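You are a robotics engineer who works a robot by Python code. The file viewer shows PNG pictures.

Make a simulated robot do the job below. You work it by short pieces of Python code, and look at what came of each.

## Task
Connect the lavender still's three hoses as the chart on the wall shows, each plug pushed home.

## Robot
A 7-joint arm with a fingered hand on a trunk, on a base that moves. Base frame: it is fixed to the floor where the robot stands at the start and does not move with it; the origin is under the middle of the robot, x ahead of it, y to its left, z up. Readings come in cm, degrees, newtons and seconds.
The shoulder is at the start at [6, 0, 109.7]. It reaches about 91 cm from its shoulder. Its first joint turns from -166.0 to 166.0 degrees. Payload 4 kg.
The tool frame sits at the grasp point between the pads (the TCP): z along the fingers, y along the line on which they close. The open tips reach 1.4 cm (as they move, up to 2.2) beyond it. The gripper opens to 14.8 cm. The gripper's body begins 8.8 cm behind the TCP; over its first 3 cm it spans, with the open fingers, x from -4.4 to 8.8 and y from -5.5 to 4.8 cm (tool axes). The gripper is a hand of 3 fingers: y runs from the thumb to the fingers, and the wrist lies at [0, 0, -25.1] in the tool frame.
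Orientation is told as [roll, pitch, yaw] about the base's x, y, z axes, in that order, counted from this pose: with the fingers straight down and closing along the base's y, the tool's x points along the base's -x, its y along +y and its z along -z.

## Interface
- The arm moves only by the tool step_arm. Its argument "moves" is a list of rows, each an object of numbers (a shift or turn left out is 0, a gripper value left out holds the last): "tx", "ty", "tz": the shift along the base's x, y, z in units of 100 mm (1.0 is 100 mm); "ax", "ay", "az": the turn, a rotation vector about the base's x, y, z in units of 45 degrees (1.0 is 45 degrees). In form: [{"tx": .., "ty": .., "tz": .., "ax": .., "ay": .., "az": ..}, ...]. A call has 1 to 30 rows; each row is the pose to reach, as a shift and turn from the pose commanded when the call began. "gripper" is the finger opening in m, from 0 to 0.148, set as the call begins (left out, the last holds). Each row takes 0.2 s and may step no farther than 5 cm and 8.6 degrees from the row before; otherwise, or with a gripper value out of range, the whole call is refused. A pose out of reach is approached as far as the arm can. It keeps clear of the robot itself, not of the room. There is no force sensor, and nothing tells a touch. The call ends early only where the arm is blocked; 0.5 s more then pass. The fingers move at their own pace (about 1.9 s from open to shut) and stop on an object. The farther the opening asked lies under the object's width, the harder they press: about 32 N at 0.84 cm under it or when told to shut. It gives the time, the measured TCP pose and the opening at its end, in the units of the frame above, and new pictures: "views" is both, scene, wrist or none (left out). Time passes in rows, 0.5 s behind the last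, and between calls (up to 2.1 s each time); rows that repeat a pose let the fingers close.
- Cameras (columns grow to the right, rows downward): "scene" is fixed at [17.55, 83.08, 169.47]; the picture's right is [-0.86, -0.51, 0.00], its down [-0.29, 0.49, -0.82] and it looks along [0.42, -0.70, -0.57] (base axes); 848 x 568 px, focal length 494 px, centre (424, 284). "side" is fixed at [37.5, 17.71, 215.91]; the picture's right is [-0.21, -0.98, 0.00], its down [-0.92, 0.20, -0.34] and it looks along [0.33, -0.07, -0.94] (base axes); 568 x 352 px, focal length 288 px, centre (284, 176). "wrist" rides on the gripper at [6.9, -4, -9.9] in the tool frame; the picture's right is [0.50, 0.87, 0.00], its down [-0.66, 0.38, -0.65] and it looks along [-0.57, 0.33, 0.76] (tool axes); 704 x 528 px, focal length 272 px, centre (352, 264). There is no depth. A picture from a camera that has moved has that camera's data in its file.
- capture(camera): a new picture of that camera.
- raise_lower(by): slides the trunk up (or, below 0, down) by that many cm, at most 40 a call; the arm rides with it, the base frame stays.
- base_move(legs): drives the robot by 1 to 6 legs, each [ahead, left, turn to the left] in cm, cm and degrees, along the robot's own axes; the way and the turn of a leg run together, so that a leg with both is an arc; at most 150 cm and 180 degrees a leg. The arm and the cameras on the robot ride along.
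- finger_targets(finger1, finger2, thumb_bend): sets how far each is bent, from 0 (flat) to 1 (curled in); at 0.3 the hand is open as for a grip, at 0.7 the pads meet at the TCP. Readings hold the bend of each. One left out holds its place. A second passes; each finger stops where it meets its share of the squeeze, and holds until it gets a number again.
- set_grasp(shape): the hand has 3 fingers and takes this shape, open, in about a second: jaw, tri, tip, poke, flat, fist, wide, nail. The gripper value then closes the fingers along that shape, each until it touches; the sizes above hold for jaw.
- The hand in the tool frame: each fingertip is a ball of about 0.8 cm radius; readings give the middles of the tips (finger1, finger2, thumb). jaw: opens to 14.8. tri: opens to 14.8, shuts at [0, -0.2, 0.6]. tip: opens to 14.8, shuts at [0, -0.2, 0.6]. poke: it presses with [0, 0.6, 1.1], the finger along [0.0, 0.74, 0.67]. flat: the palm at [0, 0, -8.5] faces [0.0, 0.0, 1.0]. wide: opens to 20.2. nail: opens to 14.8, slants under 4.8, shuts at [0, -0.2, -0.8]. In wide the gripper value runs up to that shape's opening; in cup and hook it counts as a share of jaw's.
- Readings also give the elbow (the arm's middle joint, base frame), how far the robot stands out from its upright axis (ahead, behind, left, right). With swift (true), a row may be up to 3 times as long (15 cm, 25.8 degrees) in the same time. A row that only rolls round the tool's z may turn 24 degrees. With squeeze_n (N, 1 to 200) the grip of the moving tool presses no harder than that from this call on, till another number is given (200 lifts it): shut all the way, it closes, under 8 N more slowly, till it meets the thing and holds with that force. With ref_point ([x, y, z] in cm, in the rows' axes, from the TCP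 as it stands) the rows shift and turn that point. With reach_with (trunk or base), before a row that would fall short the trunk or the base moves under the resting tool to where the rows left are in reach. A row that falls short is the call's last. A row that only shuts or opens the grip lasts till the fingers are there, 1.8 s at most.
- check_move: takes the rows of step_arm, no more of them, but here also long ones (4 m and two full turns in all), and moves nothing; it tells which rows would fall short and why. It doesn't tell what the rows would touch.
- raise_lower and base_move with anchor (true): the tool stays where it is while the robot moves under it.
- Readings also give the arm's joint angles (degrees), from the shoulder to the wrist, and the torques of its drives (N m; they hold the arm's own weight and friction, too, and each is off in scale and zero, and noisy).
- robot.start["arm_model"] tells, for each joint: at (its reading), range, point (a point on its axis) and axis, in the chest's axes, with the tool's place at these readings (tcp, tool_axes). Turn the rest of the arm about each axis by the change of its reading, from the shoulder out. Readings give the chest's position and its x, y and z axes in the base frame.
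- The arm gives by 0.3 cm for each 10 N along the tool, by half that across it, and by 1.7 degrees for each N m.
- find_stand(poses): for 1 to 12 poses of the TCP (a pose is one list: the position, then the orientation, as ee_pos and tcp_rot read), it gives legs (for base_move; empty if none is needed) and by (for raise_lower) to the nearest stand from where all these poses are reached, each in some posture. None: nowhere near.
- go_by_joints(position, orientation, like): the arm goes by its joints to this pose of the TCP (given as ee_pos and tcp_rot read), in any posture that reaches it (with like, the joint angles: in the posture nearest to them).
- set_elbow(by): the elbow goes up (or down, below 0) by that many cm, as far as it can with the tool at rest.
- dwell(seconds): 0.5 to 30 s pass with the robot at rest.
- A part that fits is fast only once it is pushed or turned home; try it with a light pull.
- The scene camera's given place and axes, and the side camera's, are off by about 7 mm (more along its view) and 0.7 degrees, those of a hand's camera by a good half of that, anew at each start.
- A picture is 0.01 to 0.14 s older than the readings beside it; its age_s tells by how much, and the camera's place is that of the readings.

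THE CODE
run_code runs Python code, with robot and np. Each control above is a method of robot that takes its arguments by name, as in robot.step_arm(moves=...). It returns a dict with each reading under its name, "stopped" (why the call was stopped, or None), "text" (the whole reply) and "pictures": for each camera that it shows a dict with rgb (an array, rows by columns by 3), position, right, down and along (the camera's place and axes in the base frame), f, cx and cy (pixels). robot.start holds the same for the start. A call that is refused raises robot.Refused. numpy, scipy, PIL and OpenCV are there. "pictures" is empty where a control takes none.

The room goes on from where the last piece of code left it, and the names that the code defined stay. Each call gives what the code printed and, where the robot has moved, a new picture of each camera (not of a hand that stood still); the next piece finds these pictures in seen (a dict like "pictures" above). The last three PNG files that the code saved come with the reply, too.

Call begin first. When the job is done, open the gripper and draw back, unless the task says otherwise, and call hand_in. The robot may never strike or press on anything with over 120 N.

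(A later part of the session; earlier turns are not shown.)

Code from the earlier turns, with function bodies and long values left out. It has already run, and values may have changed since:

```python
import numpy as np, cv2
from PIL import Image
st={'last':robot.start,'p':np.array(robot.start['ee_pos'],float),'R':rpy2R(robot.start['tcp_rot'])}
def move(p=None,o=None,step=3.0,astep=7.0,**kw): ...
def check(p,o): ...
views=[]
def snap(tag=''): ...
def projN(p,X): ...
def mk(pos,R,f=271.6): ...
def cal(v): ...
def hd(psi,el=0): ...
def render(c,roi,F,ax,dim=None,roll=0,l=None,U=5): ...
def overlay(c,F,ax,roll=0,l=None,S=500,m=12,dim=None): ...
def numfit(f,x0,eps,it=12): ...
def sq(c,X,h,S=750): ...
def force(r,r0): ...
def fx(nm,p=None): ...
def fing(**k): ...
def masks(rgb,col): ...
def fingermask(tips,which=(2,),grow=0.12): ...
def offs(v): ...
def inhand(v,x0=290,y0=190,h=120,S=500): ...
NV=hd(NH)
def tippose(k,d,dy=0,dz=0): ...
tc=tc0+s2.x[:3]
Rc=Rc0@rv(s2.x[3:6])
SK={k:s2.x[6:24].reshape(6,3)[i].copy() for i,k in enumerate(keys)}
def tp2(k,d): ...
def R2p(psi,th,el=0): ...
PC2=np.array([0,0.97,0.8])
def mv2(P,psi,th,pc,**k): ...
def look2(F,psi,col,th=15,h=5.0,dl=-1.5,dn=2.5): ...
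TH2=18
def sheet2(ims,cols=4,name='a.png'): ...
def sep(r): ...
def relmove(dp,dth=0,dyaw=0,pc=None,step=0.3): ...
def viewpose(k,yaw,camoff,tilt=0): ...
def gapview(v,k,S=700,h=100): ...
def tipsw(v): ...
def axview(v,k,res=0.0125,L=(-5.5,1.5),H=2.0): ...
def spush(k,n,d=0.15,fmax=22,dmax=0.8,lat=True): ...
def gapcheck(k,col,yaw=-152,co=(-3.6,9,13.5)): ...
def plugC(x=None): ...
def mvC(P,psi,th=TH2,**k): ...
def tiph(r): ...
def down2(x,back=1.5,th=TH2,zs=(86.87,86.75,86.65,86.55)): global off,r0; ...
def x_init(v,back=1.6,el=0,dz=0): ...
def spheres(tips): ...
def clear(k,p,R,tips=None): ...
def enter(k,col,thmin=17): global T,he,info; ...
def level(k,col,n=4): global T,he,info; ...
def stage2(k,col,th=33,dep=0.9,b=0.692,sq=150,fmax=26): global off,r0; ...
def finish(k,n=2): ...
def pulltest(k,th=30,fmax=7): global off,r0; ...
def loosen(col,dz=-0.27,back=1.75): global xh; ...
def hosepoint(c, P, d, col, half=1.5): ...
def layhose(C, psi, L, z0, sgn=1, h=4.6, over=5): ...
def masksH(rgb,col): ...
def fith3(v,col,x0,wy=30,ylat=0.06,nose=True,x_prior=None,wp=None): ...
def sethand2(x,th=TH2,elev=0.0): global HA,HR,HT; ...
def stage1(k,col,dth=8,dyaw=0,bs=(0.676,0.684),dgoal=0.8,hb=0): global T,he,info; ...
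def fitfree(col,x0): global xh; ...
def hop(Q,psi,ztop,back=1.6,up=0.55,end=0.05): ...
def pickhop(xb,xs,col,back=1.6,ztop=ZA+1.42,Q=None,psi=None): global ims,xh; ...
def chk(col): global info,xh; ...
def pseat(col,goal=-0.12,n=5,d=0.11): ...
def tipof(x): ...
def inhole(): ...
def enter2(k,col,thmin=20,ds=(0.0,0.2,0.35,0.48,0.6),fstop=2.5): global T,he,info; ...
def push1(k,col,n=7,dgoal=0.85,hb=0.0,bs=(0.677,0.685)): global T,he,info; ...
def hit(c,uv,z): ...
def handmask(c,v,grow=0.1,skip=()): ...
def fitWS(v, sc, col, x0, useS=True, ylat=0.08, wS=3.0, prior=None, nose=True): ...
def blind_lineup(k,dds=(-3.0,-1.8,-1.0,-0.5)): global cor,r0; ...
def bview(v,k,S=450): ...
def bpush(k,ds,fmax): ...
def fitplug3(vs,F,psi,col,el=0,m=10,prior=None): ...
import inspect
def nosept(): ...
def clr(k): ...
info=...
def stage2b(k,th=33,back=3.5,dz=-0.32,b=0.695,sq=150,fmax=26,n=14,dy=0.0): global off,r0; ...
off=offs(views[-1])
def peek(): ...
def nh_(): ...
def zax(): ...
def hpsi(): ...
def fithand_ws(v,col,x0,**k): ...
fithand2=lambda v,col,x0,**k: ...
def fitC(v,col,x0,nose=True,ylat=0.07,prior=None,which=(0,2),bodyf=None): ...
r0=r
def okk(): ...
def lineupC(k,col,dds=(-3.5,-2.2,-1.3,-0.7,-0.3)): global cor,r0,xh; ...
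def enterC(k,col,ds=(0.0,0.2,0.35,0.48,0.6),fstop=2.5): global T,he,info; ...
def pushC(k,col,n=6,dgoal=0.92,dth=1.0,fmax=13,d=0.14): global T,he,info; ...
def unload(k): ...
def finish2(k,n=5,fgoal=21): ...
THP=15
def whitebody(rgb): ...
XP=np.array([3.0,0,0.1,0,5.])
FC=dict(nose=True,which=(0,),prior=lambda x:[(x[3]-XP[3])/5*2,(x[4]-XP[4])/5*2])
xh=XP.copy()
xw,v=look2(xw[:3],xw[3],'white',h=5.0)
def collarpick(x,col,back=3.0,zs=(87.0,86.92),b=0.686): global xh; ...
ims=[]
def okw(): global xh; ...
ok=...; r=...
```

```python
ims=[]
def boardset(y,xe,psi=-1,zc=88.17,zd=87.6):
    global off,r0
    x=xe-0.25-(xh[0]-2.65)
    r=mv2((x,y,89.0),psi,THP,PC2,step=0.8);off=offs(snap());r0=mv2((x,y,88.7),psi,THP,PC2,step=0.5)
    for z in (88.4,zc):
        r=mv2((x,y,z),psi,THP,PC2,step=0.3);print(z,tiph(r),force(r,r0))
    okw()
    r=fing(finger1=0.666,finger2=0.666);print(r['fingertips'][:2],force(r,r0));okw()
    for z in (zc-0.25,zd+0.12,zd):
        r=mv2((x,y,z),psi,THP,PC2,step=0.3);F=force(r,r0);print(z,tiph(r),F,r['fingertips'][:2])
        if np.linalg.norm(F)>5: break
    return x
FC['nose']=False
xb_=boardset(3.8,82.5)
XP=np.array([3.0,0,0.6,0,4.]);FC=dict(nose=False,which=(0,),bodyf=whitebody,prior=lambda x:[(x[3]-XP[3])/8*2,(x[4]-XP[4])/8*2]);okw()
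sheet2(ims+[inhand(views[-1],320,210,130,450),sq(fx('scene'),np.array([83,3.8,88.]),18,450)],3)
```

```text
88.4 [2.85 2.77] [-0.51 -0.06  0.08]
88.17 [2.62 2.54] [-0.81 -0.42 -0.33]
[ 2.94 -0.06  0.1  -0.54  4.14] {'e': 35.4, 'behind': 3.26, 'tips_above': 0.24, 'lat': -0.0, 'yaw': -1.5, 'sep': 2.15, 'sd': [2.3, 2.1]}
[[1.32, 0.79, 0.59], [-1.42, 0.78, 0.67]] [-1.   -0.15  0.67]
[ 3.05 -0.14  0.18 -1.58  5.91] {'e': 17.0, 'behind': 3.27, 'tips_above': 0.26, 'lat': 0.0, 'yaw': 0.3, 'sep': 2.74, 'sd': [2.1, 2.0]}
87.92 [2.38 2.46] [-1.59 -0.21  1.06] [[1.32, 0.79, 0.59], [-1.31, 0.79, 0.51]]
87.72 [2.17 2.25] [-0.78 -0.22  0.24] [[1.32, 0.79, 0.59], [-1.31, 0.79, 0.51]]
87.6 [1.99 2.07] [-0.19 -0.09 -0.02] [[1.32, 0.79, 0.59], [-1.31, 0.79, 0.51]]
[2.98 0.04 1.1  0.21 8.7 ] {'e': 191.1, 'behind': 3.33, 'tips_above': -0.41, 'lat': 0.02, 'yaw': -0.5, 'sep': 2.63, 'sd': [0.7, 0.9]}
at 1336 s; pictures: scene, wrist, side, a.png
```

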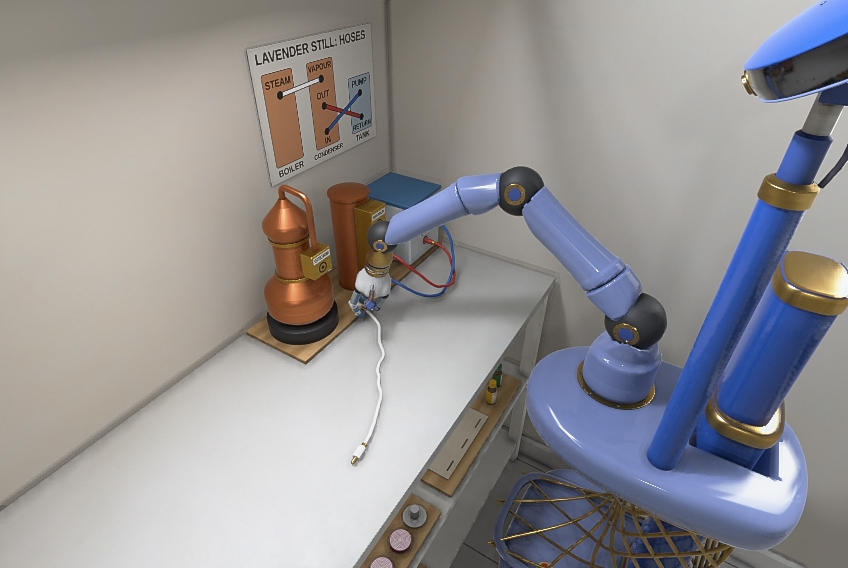

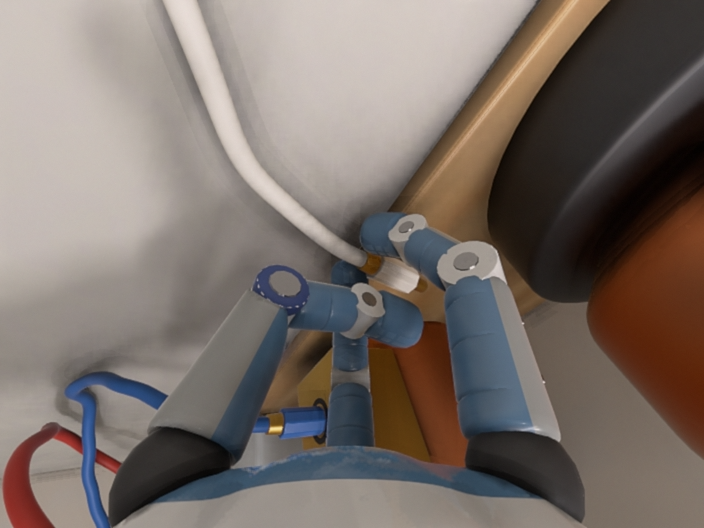

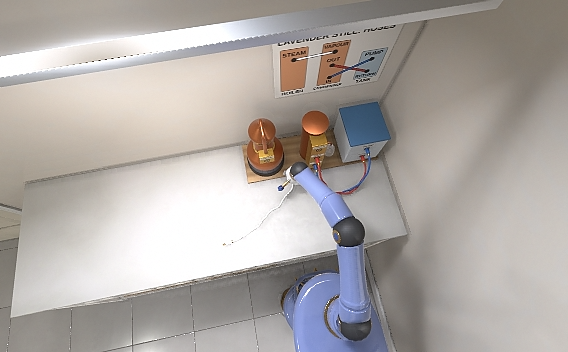

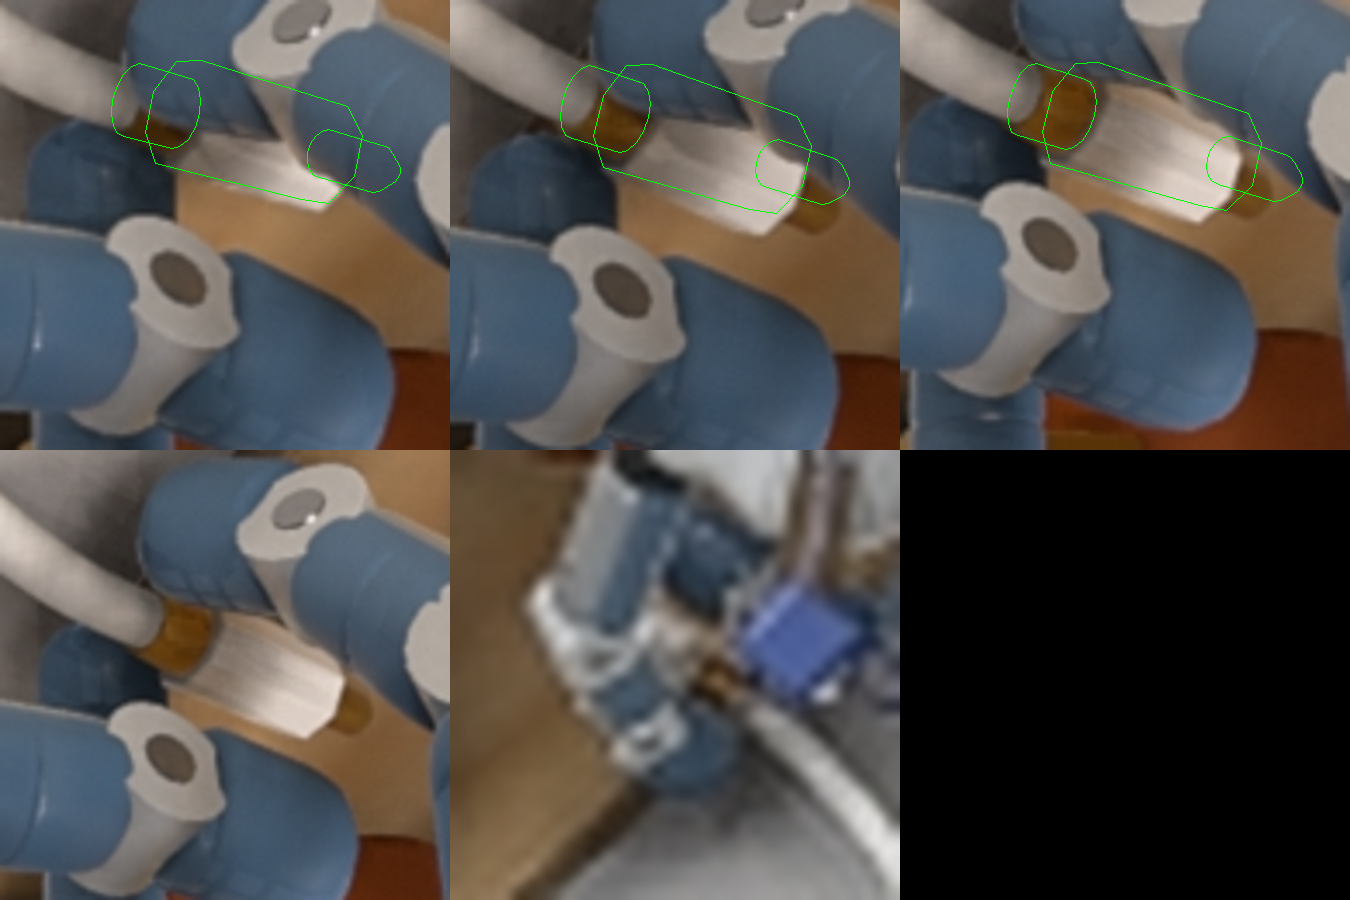

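```python
v=views[-1]
TM=np.zeros((528,704),np.uint8);cv2.fillPoly(TM,[np.array([(300,279),(350,280),(356,277),(372,277),(383,286),(412,297),(428,314),(428,345),(300,345)])],1)
def whitebody(rgb):
    f=cv2.GaussianBlur(rgb.astype(np.float32),(0,0),0.5);M=f.max(-1);s=(f[...,0]-f[...,2])/(M+8)
    return np.clip((0.44-s)/0.14,0,1)*np.clip((s+0.08)/0.08,0,1)*np.clip((M-50)/25,0,1)
src=inspect.getsource(fitC).replace("w=1.0-sil*(1-pc_)","w=(1.0-sil*(1-(pc_ if col!='white' else (b>0.6))))*(1-TM[sl])")
exec(src)
def showmask(v):
    sl=(slice(215,315),slice(320,450));m=whitebody(v['rgb'][sl]);sil=np.maximum(fingermask(v['tips'],(0,),0.06),TM)[sl]
    im=np.dstack([m,m,np.maximum(m*(1-sil),sil*0.5)]);return np.hstack([cv2.resize((im*255).astype(np.uint8),(585,450),interpolation=0),cv2.resize(v['rgb'][sl],(585,450),interpolation=2)])
x,inf,c=fitC(v,'white',np.array([2.95,-0.35,0.75,-6,5.]),**FC);print(x,inf)
Image.fromarray(np.hstack([showmask(v),overlay(c,x[:3],hd(x[3],x[4]),S=450)])).save('a.png')
print(v['rgb'][268,372:420:4])
```

```text
[ 3.02 -0.38  0.95 -6.51  7.2 ] {'e': 66.0, 'behind': 3.36, 'tips_above': -0.35, 'lat': -0.0, 'yaw': -0.5, 'sep': 2.63, 'sd': [1.0, 1.0]}
[[ 86  49   8]
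 [ 87  54  16]
 [ 85  72  62]
 [128 114 103]
 [131 117 105]
 [141 127 116]
 [151 137 126]
 [165 150 139]
 [175 156 142]
 [173 154 136]
 [175 158 144]
 [ 87  83  83]]
at 1336 s; pictures: a.png
```

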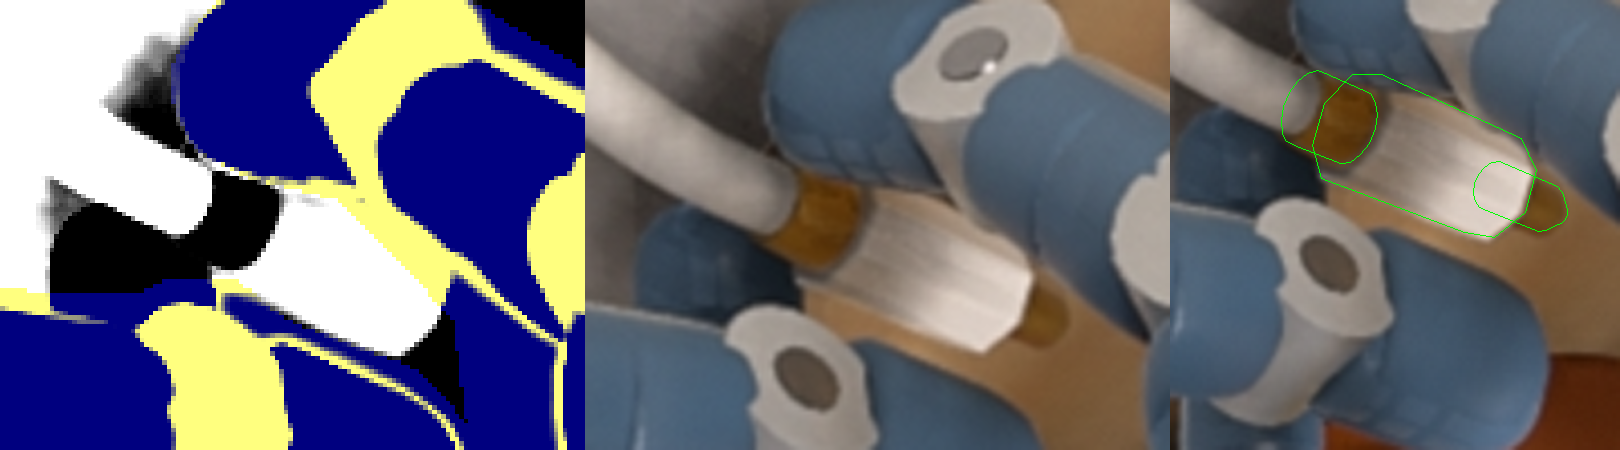

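```python
TM=np.zeros((528,704),np.uint8);cv2.fillPoly(TM,[np.array([(300,280),(350,282),(357,279),(371,280),(382,291),(392,292),(412,302),(428,316),(428,345),(300,345)])],1)
ims=[];XP=np.array([2.95,0,0.85,0,8.]);FC['prior']=lambda x:[(x[3]-XP[3])/8*2,(x[4]-XP[4])/10*2]
r=mv2((xb_,3.8,87.67),-6,THP,PC2,step=0.3,astep=2.5);okw()
r=fing(finger1=0.686,finger2=0.686);print(r['bend'],r['fingertips'][:2],force(r,r0),tiph(r));okw()
r=move(st['p']+[-0.15,0,0.6],step=0.3);r=robot.dwell(seconds=1.5);st['last']=r;print(r['fingertips'][:2]);ok=okw()
sheet2(ims,3)
```

```text
[ 3.14 -0.24  0.73 -3.51  6.44] {'e': 70.0, 'behind': 3.42, 'tips_above': -0.15, 'lat': -0.01, 'yaw': -0.8, 'sep': 2.58, 'sd': [1.1, 1.1]}
[0.67, 0.68, 0.99] [[1.31, 0.63, 0.49], [-0.96, 0.74, 0.61]] [-0.29 -0.28  0.09] [2.12 2.04]
[ 2.98  0.18  1.05  0.07 10.76] {'e': 49.7, 'behind': 3.44, 'tips_above': -0.25, 'lat': -0.0, 'yaw': 3.6, 'sep': 2.28, 'sd': [1.2, 1.3]}
[[1.31, 0.63, 0.49], [-0.96, 0.74, 0.61]]
[ 3.02  0.15  1.07 -0.4  10.95] {'e': 46.9, 'behind': 3.48, 'tips_above': -0.25, 'lat': -0.0, 'yaw': 3.6, 'sep': 2.28, 'sd': [1.2, 1.3]}
at 1341 s; pictures: scene, wrist, side, a.png
```

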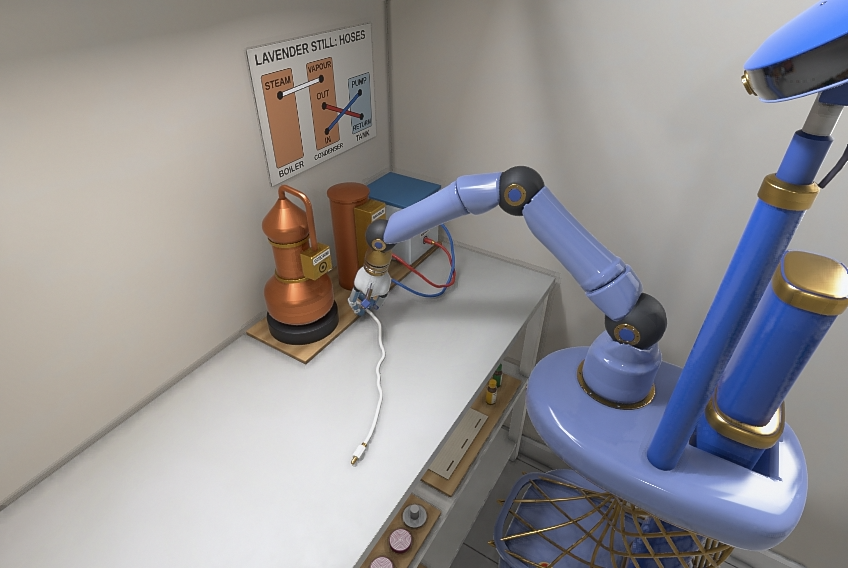

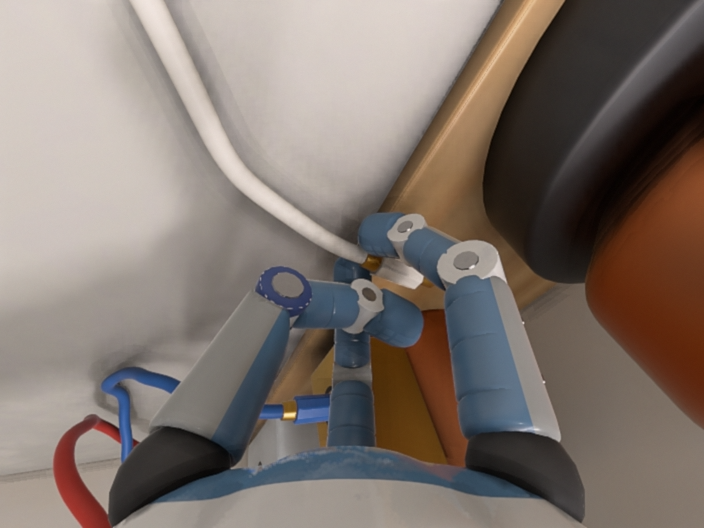

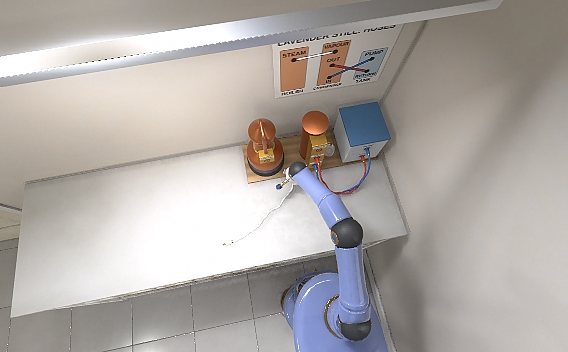

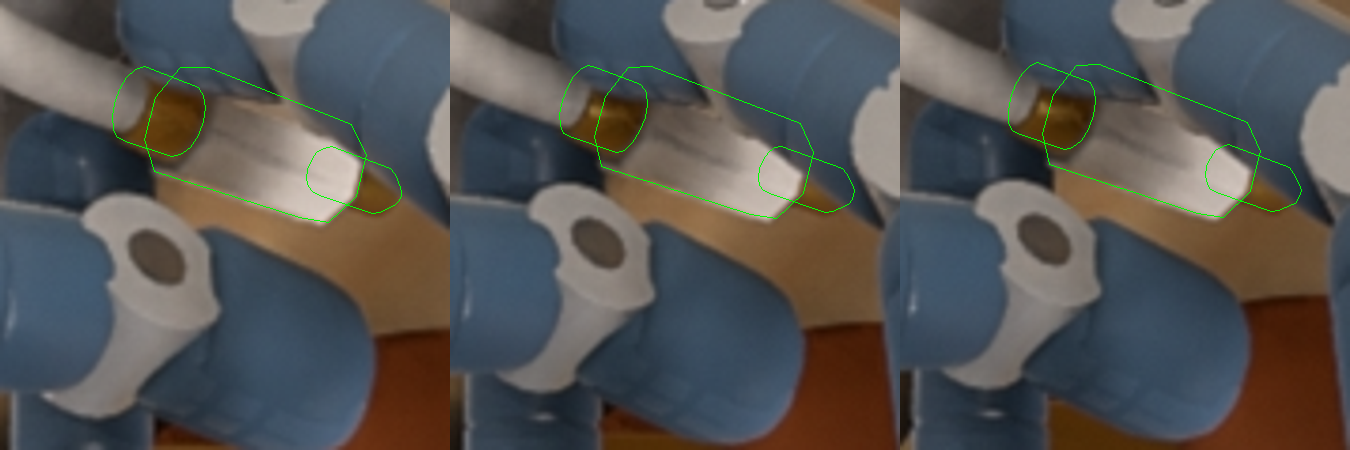

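```python
ims=[];vwood=views[-1]
r=move(st['p']+[-1.0,0,1.5],step=0.6);r=mv2((70,5,91),-3,10,PC2,step=1.2,astep=3);v=snap();print(r['fingertips'][:2])
x1,inf,c=fitC(v,'white',xh,nose=True,which=(0,),prior=None);print(x1,inf);ims.append(overlay(c,x1[:3],hd(x1[3],x1[4]),S=600))
r=mv2((68,8,91),45,10,PC2,step=1.2,astep=4);v2=snap();sc=fx('scene');print(r['fingertips'][:2])
x2,inf,c=fitC(v2,'white',x1,nose=True,which=(0,),prior=None);print(x2,inf);ims.append(overlay(c,x2[:3],hd(x2[3],x2[4]),S=600))
def scov(v,sc,x,S=600):
    R=R2p(0,TH2);cc=cal(v);M_=cc['tR']@R.T;O=cc['tp']+cc['tR']@PC2
    return overlay(sc,O+M_@x[:3],M_@hd(x[3],x[4]),S=S,m=6)
ims.append(scov(v2,sc,x2))
sheet2(ims,3)
```

```text
[[1.31, 0.63, 0.49], [-0.96, 0.74, 0.61]]
[ 2.99  0.22  1.17  0.85 12.93] {'e': 8.4, 'behind': 3.48, 'tips_above': -0.24, 'lat': -0.0, 'yaw': 3.6, 'sep': 2.28, 'sd': [1.5, 1.9]}
[[1.31, 0.63, 0.49], [-0.96, 0.74, 0.61]]
[ 3.    0.14  1.16 -0.55 12.92] {'e': 13.4, 'behind': 3.49, 'tips_above': -0.23, 'lat': -0.0, 'yaw': 3.6, 'sep': 2.28, 'sd': [1.2, 1.6]}
at 1347 s; pictures: scene, wrist, side, a.png
```

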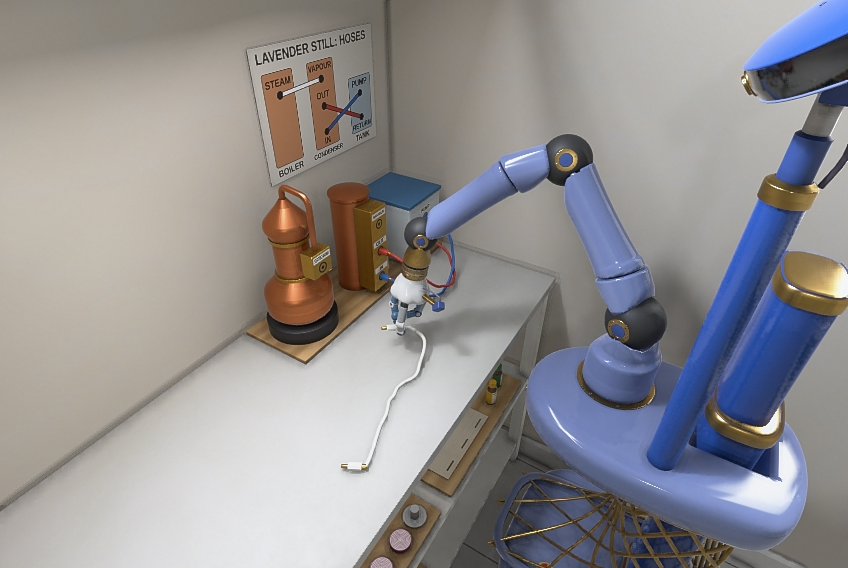

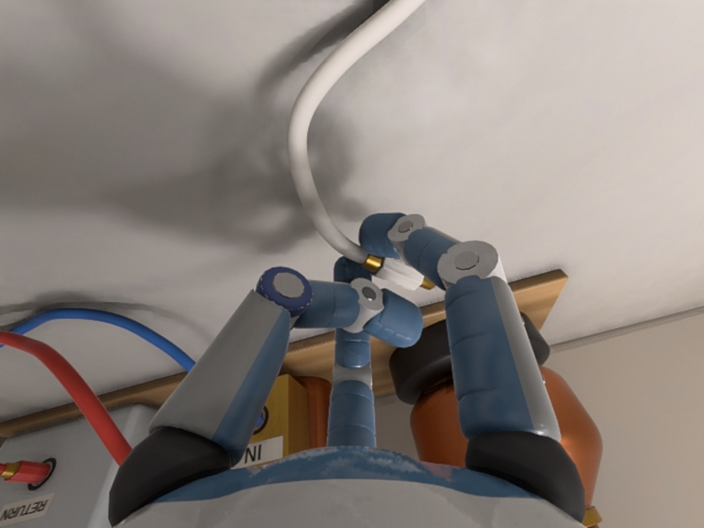

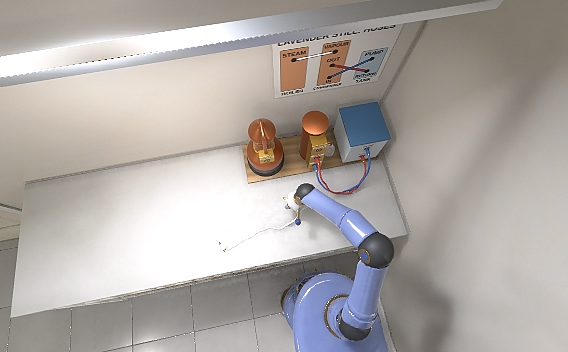

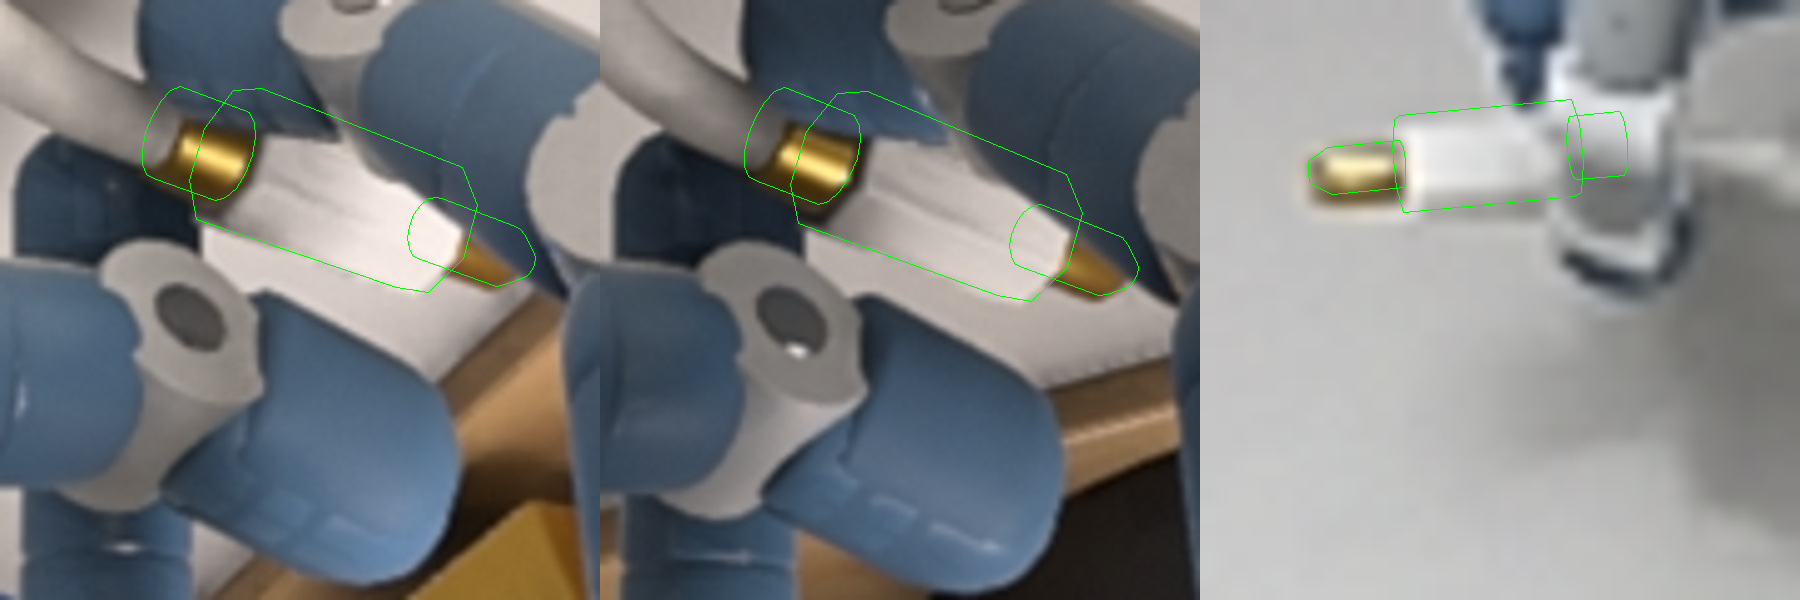

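```python
XP=np.array([3.0,0.15,1.14,-0.3,12.5]);xh=XP.copy();dtip=np.zeros(3);cor=np.zeros(3)
sethand2(xh);print(check(*tippose('VAP',1.0)))
FC=dict(nose=False,which=(0,),bodyf=whitebody,prior=lambda x:[(x[3]-XP[3])/2.5*2,(x[4]-XP[4])/10*2])
ims=[]
for P,psi_ in (((68,6,96),15),((69,0,103),3),((73,-6.3,107.6),-0.5)):
    r=mv2(P,psi_,6,PC2,step=1.2,astep=4);v=snap();print(r['fingertips'][:2],r['stopped'])
    x,inf,c=fitC(v,'white',XP,**FC);print(x,inf);ims.append(overlay(c,XP[:3],hd(XP[3],XP[4]),S=500))
    if not 1.95<sep(r)<2.55: break
sheet2(ims,3)
```

```text
every row is in reach
fingertips at the last pose, as now bent (base frame): [[79.0, -5.1, 108.4], [79.0, -7.3, 108.3], [80.6, -6.4, 112.2]]
[[1.31, 0.63, 0.49], [-0.96, 0.74, 0.61]] None
[ 2.92 -0.03  1.33 -3.3  14.83] {'e': 111.9, 'behind': 3.47, 'tips_above': -0.29, 'lat': -0.01, 'yaw': 3.6, 'sep': 2.28, 'sd': [0.8, 1.1]}
[[1.31, 0.63, 0.49], [-0.96, 0.74, 0.61]] None
[ 2.92  0.11  1.47 -1.02 18.05] {'e': 63.3, 'behind': 3.52, 'tips_above': -0.23, 'lat': -0.01, 'yaw': 3.6, 'sep': 2.28, 'sd': [0.8, 1.1]}
[[1.31, 0.63, 0.49], [-0.96, 0.74, 0.61]] None
[ 2.62  0.02  2.24 -2.7  33.1 ] {'e': 90.8, 'behind': 3.63, 'tips_above': -0.11, 'lat': -0.01, 'yaw': 3.6, 'sep': 2.28, 'sd': [0.9, 1.7]}
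at 1354 s; pictures: scene, wrist, side, a.png
```

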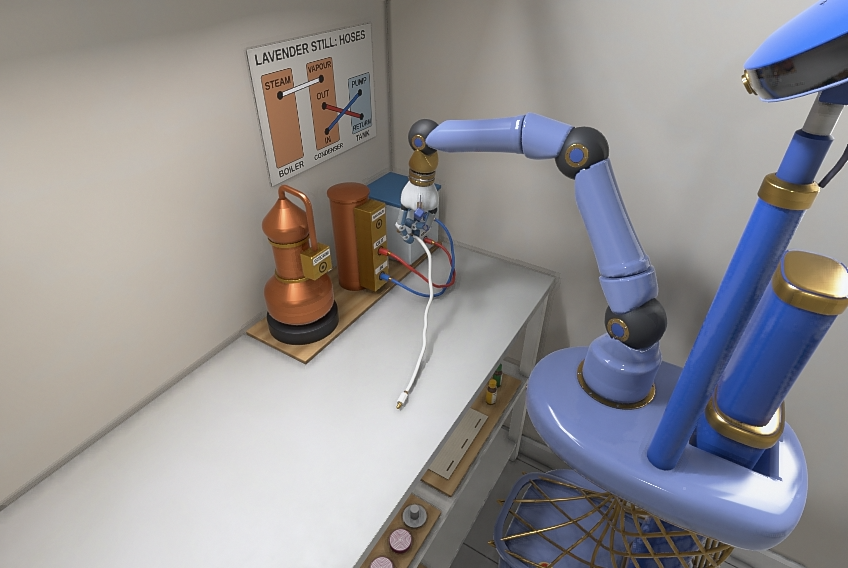

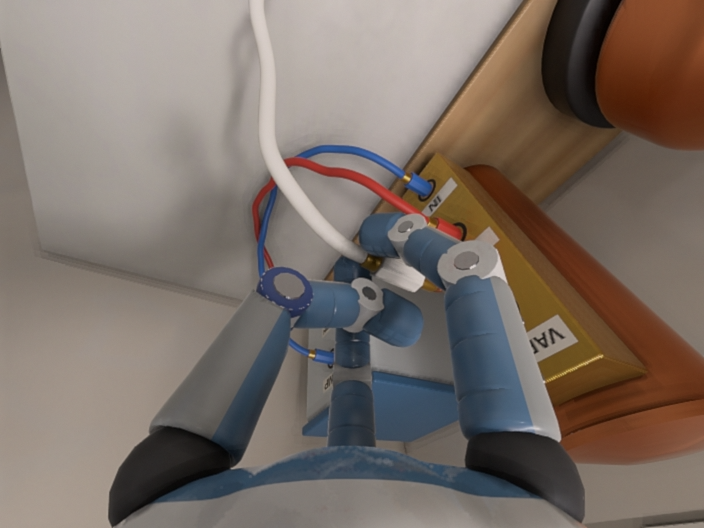

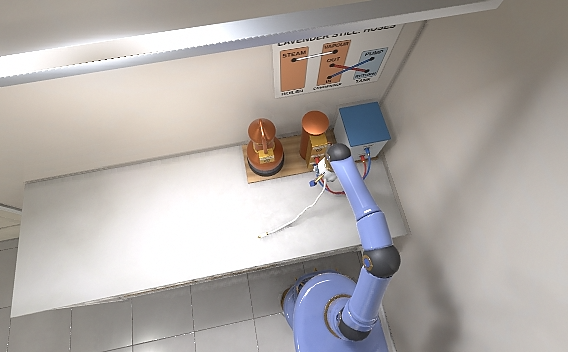

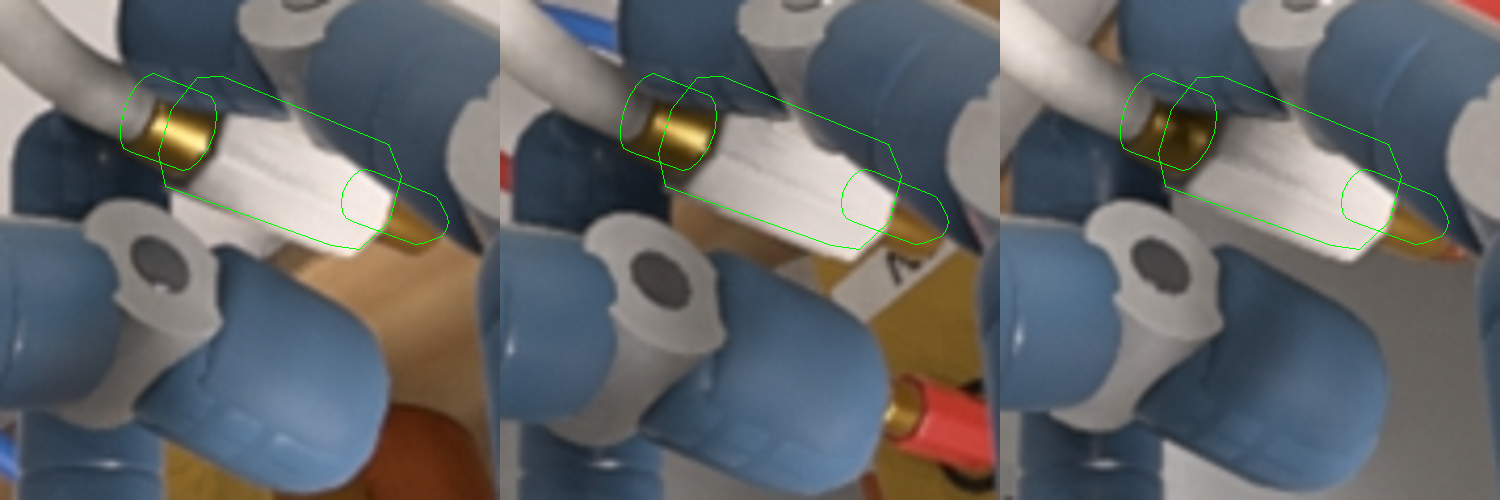

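```python
XP=np.array([2.95,0.12,1.33,-0.8,16.]);xh=XP.copy();ims=[]
for dd in (-3.5,-2.2):
    sethand2(XP,elev=1.0);r=move(*tp2('VAP',dd),step=0.7,astep=3);v=snap()
    x,inf,c=fitC(v,'white',XP,**FC);print(x,inf,r['tcp_rot'],clr('VAP')[:2]);ims.append(overlay(c,x[:3],hd(x[3],x[4]),S=450))
Image.fromarray(np.vstack([np.hstack(ims+[sq(fx('scene'),SK['VAP']-NV*4,22,450)]),cv2.resize(showmask(v),(1350,519))])).save('a.png')
```

```text
[ 2.35  0.03  2.71 -2.76 43.66] {'e': 98.0, 'behind': 3.72, 'tips_above': 0.01, 'lat': -0.01, 'yaw': 3.6, 'sep': 2.28, 'sd': [1.0, 2.1]} [2.9, 0.0, -90.2] [(13, 4.72, 0.1), (12, 5.67, 0.1)]
[ 2.78 -0.12  1.89 -4.65 26.65] {'e': 132.1, 'behind': 3.59, 'tips_above': -0.13, 'lat': -0.03, 'yaw': 3.6, 'sep': 2.28, 'sd': [0.8, 1.3]} [2.9, 0.0, -90.2] [(13, 3.44, -0.1), (12, 4.39, -0.1)]
at 1356 s; pictures: scene, wrist, side, a.png
```

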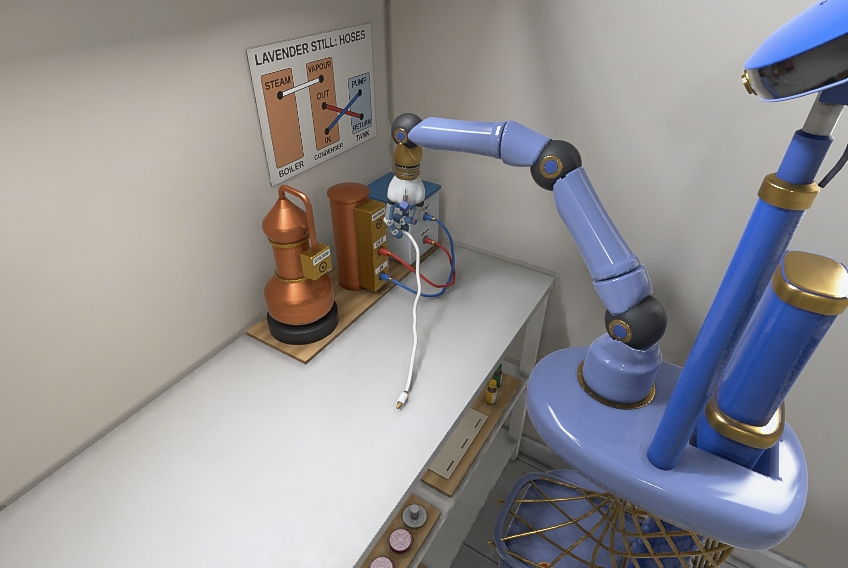

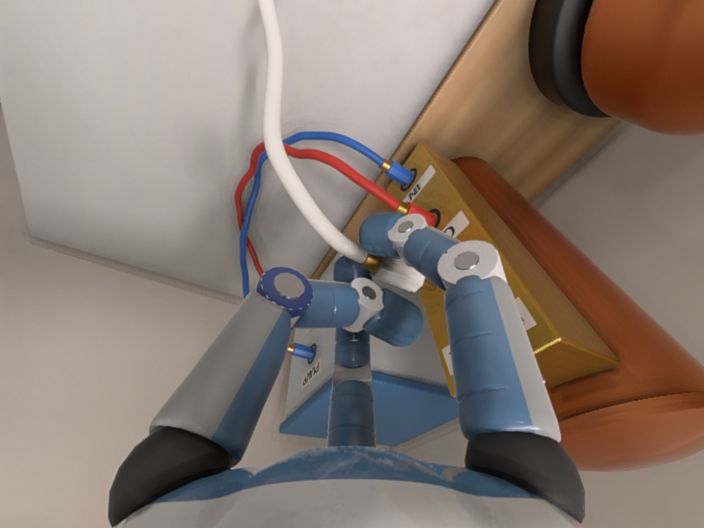

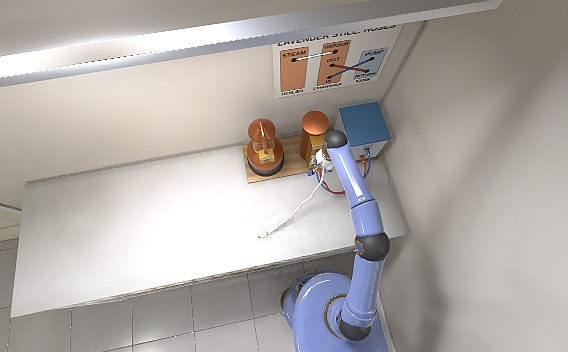

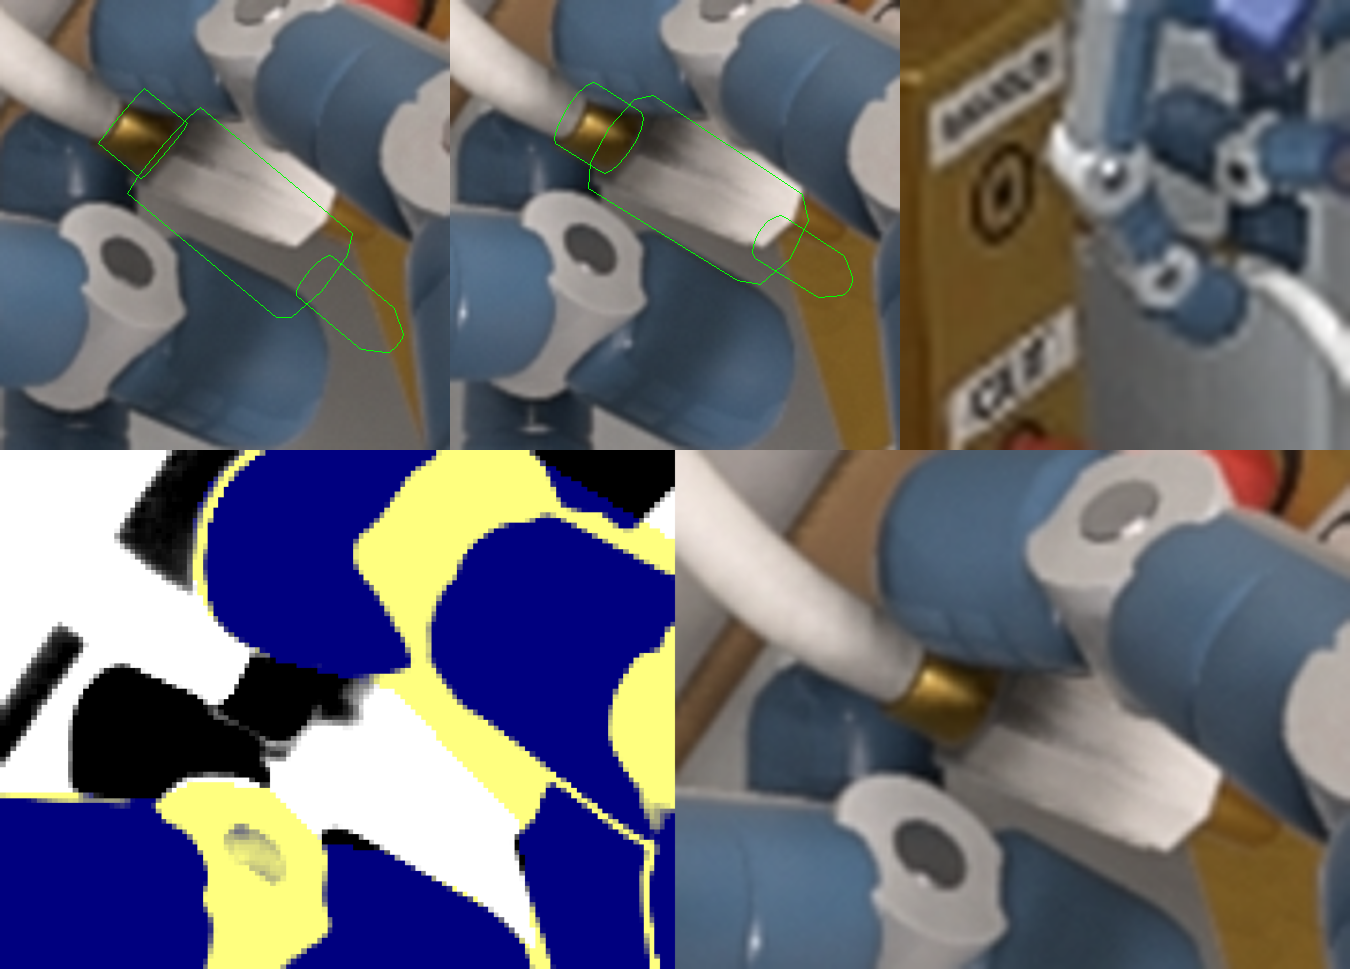

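```python
def fitW(v,col,x0,prior=None,ylat=0.07,ufront=1.5):
    R=R2p(0,TH2);tp=-R@PC2;c=mk(tp+R@tc,R@Rc);c['rgb']=v['rgb']
    T=np.array(v['tips']);t1=tp+R@T[0];t2=tp+R@T[1];mid=(t1+t2)/2;dl=t1-t2
    roi=(315,215,450,315);sl=(slice(roi[1],roi[3]),slice(roi[0],roi[2]))
    b=cv2.GaussianBlur(masks(v['rgb'][sl],'white')[0],(0,0),0.6)
    f_=cv2.GaussianBlur(v['rgb'][sl].astype(np.float32),(0,0),0.5);B=f_[...,2];neutral=np.clip(((f_[...,0]-f_[...,2])/(f_.max(-1)+8)+0.06)/0.06,0,1)
    sil=fingermask(v['tips'],(0,),0.0)[sl].astype(np.float32);x=np.array(x0,float)
    for rad in (13,7):
        a=hd(x[3],x[4]);im0=render(c,roi,x[:3],a);yy,xx=np.mgrid[sl]
        u=projN(c,np.array([x[:3]-ufront*a,x[:3],x[:3]-2.0*a]));d=u[1]-u[0];d/=np.linalg.norm(d)
        front=((xx-u[0,0])*d[0]+(yy-u[0,1])*d[1])>0;rear=((xx-u[2,0])*d[0]+(yy-u[2,1])*d[1])<0
        near=cv2.dilate((im0[...,:2].sum(-1)>0.3).astype(np.uint8),np.ones((rad,rad),np.uint8))>0
        inside=cv2.erode((im0[...,1]>0.9).astype(np.uint8),np.ones((3,3),np.uint8))>0
        fg=np.percentile(B[inside&front&(sil==0)],45);outm=near&front&(im0[...,1]<0.05)&(sil==0)&(TM[sl]==0);bg=np.percentile(B[outm],50) if outm.sum()>10 else 0.5*fg
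        bd=np.clip((B-bg-0.1*(fg-bg))/(0.7*(fg-bg)),0,1)*neutral
        fingerblue=cv2.dilate((neutral<0.5).astype(np.uint8),np.ones((3,3),np.uint8))
        cap=sil*(xx<u[1,0]-4)
        w2=near*front*(1-cap)*(1-fingerblue*sil)*(1-TM[sl]*(1-fingerblue)*(xx<386))
        wb=near*rear*(1-sil*(b<0.6))*(1-TM[sl])
        def f(x):
            a=hd(x[3],x[4]);im=render(c,roi,x[:3],a);out=[((im[...,0]-b)*wb).ravel(),((im[...,1]-bd)*w2).ravel()]
            q=x[:3]+a*((mid-x[:3])@a);out.append([(q[1]-mid[1])/ylat*2])
            if prior is not None: out.append(prior(x))
            return np.concatenate(out)
        x,e,sd=numfit(f,x,[.04]*3+[1,1.5],12)
    a=hd(x[3],x[4]);q=x[:3]+a*((mid-x[:3])@a)
    return x,dict(e=round(e,1),behind=round(float((x[:3]-mid)@a),2),tips_above=round(float(mid[2]-q[2]),2),lat=round(float(q[1]-mid[1]),2),yaw=round(float(np.degrees(np.arctan2(-dl[0],dl[1]))),1),sep=round(float(np.linalg.norm(dl)),2),sd=np.round(sd[3:],1).tolist(),fb=(int(fg),int(bg))),c
ims=[]
for v in [vwood]+views[-5:]:
    x,inf,c=fitW(v,'white',XP if v is not vwood else [3.0,0.15,1.1,0,11],prior=lambda x:[(x[3]-XP[3])/6*2]);print(x,inf);ims.append(overlay(c,x[:3],hd(x[3],x[4]),S=450))
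sheet2(ims,3)
```

```text
[ 2.97  0.08  1.08 -1.59 11.25] {'e': 42.6, 'behind': 3.44, 'tips_above': -0.26, 'lat': -0.0, 'yaw': 3.6, 'sep': 2.28, 'sd': [0.8, 0.9], 'fb': (122, 58)}
[ 3.   -0.01  1.15 -3.01 12.83] {'e': 36.4, 'behind': 3.49, 'tips_above': -0.22, 'lat': -0.01, 'yaw': 3.6, 'sep': 2.28, 'sd': [0.8, 1.0], 'fb': (209, 95)}
[ 2.97  0.05  1.26 -2.01 14.85] {'e': 38.8, 'behind': 3.49, 'tips_above': -0.21, 'lat': -0.01, 'yaw': 3.6, 'sep': 2.28, 'sd': [0.8, 1.0], 'fb': (200, 49)}
[ 2.96  0.06  1.26 -1.85 14.77] {'e': 29.8, 'behind': 3.48, 'tips_above': -0.22, 'lat': -0.0, 'yaw': 3.6, 'sep': 2.28, 'sd': [0.8, 1.0], 'fb': (187, 92)}
[ 2.96  0.05  1.26 -2.04 15.15] {'e': 29.9, 'behind': 3.49, 'tips_above': -0.2, 'lat': -0.01, 'yaw': 3.6, 'sep': 2.28, 'sd': [0.8, 1.0], 'fb': (156, 87)}
[ 2.96  0.04  1.27 -2.14 15.18] {'e': 28.9, 'behind': 3.49, 'tips_above': -0.2, 'lat': -0.01, 'yaw': 3.6, 'sep': 2.28, 'sd': [0.8, 1.0], 'fb': (150, 86)}
at 1356 s; pictures: a.png
```

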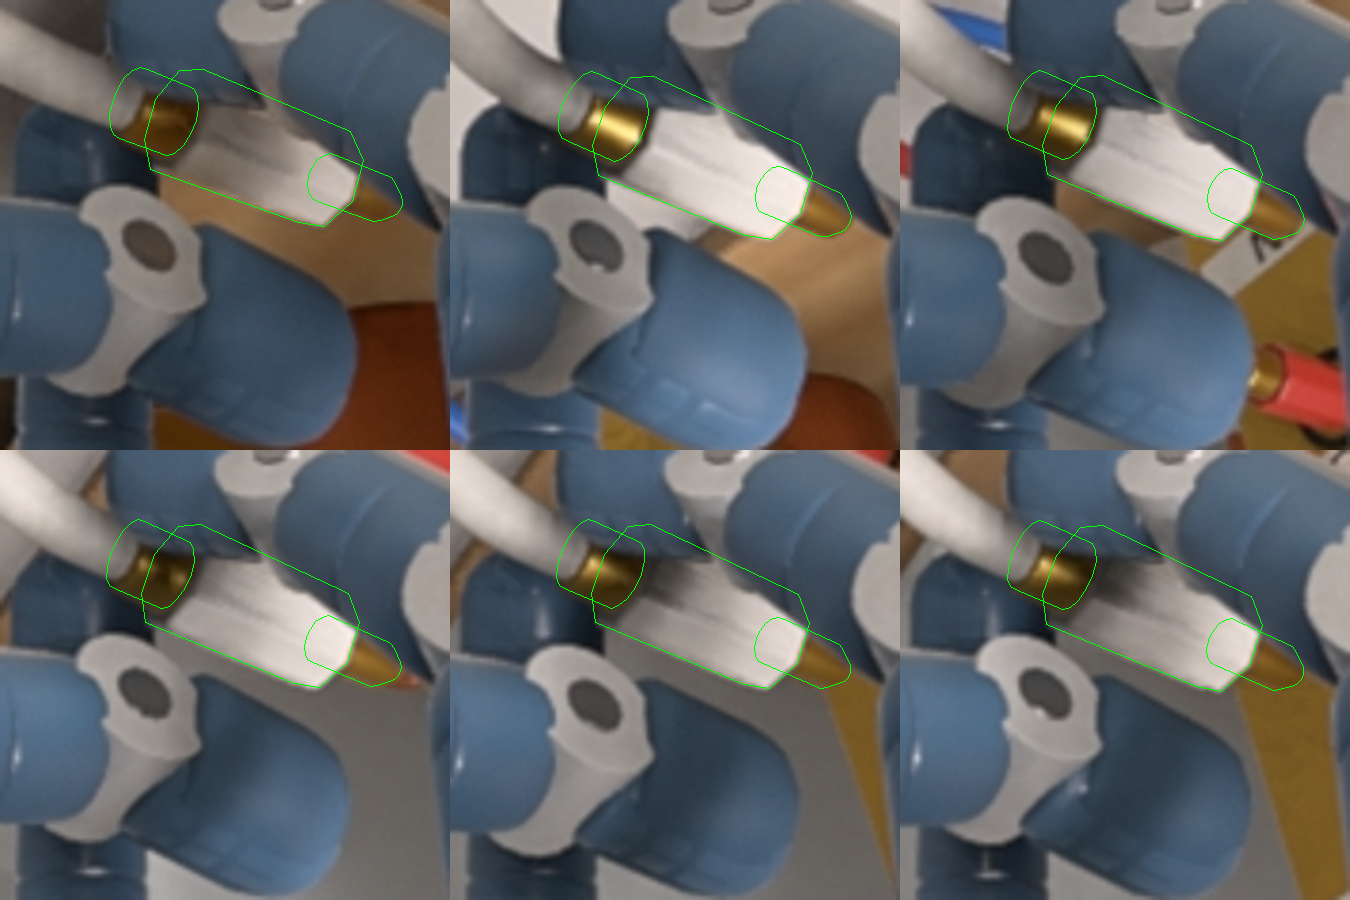

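```python
XP=np.array([2.96,0.05,1.26,-1.8,15.1]);xh=XP.copy()
fithand2=lambda v,col,x0,**k: fitW(v,col,x0,prior=lambda x:[(x[3]-XP[3])/4*2])
ELEV=1.5
exec(inspect.getsource(lineupC).replace('sethand2(xh)','sethand2(xh,elev=ELEV)'))
exec(inspect.getsource(enterC).replace('sethand2(xh)','sethand2(xh,elev=ELEV)'))
v=lineupC('VAP','white',dds=(-2.0,-1.5,-1.1,-0.7,-0.3))
```

```text
-2.0 tip [-1.99  0.07  0.01] head/el [-1.29  1.02] [ 2.96  0.05  1.27 -2.06 14.94] {'e': 28.3, 'behind': 3.48, 'tips_above': -0.22, 'lat': -0.0, 'yaw': 3.6, 'sep': 2.28, 'sd': [0.8, 1.0], 'fb': (146, 78)}
-1.5 tip [-1.51 -0.04 -0.05] head/el [-0.84  1.49] [ 2.96  0.05  1.26 -2.06 14.96] {'e': 27.9, 'behind': 3.48, 'tips_above': -0.22, 'lat': -0.0, 'yaw': 3.6, 'sep': 2.28, 'sd': [0.8, 1.0], 'fb': (151, 77)}
-1.1 tip [-1.07  0.1   0.01] head/el [-0.74  1.46] [ 2.95  0.05  1.27 -2.03 14.97] {'e': 27.8, 'behind': 3.48, 'tips_above': -0.22, 'lat': -0.0, 'yaw': 3.6, 'sep': 2.28, 'sd': [0.8, 1.0], 'fb': (153, 71)}
-0.7 tip [-0.68  0.16 -0.1 ] head/el [-0.87  1.98] [ 2.94  0.04  1.3  -2.18 15.52] {'e': 35.4, 'behind': 3.48, 'tips_above': -0.22, 'lat': -0.0, 'yaw': 3.6, 'sep': 2.28, 'sd': [0.8, 1.0], 'fb': (145, 35)}
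-0.3 tip [-0.21 -0.05  0.03] head/el [-0.9  1.6] [ 2.94  0.04  1.3  -2.18 15.52] {'e': 35.0, 'behind': 3.48, 'tips_above': -0.22, 'lat': -0.0, 'yaw': 3.6, 'sep': 2.28, 'sd': [0.8, 1.0], 'fb': (151, 35)}
[(13, 1.62, -0.2), (12, 2.47, -0.1), (8, 2.72, -3.5), (10, 2.97, -2.9)]
at 1360 s; pictures: scene, wrist, side, a.png
```

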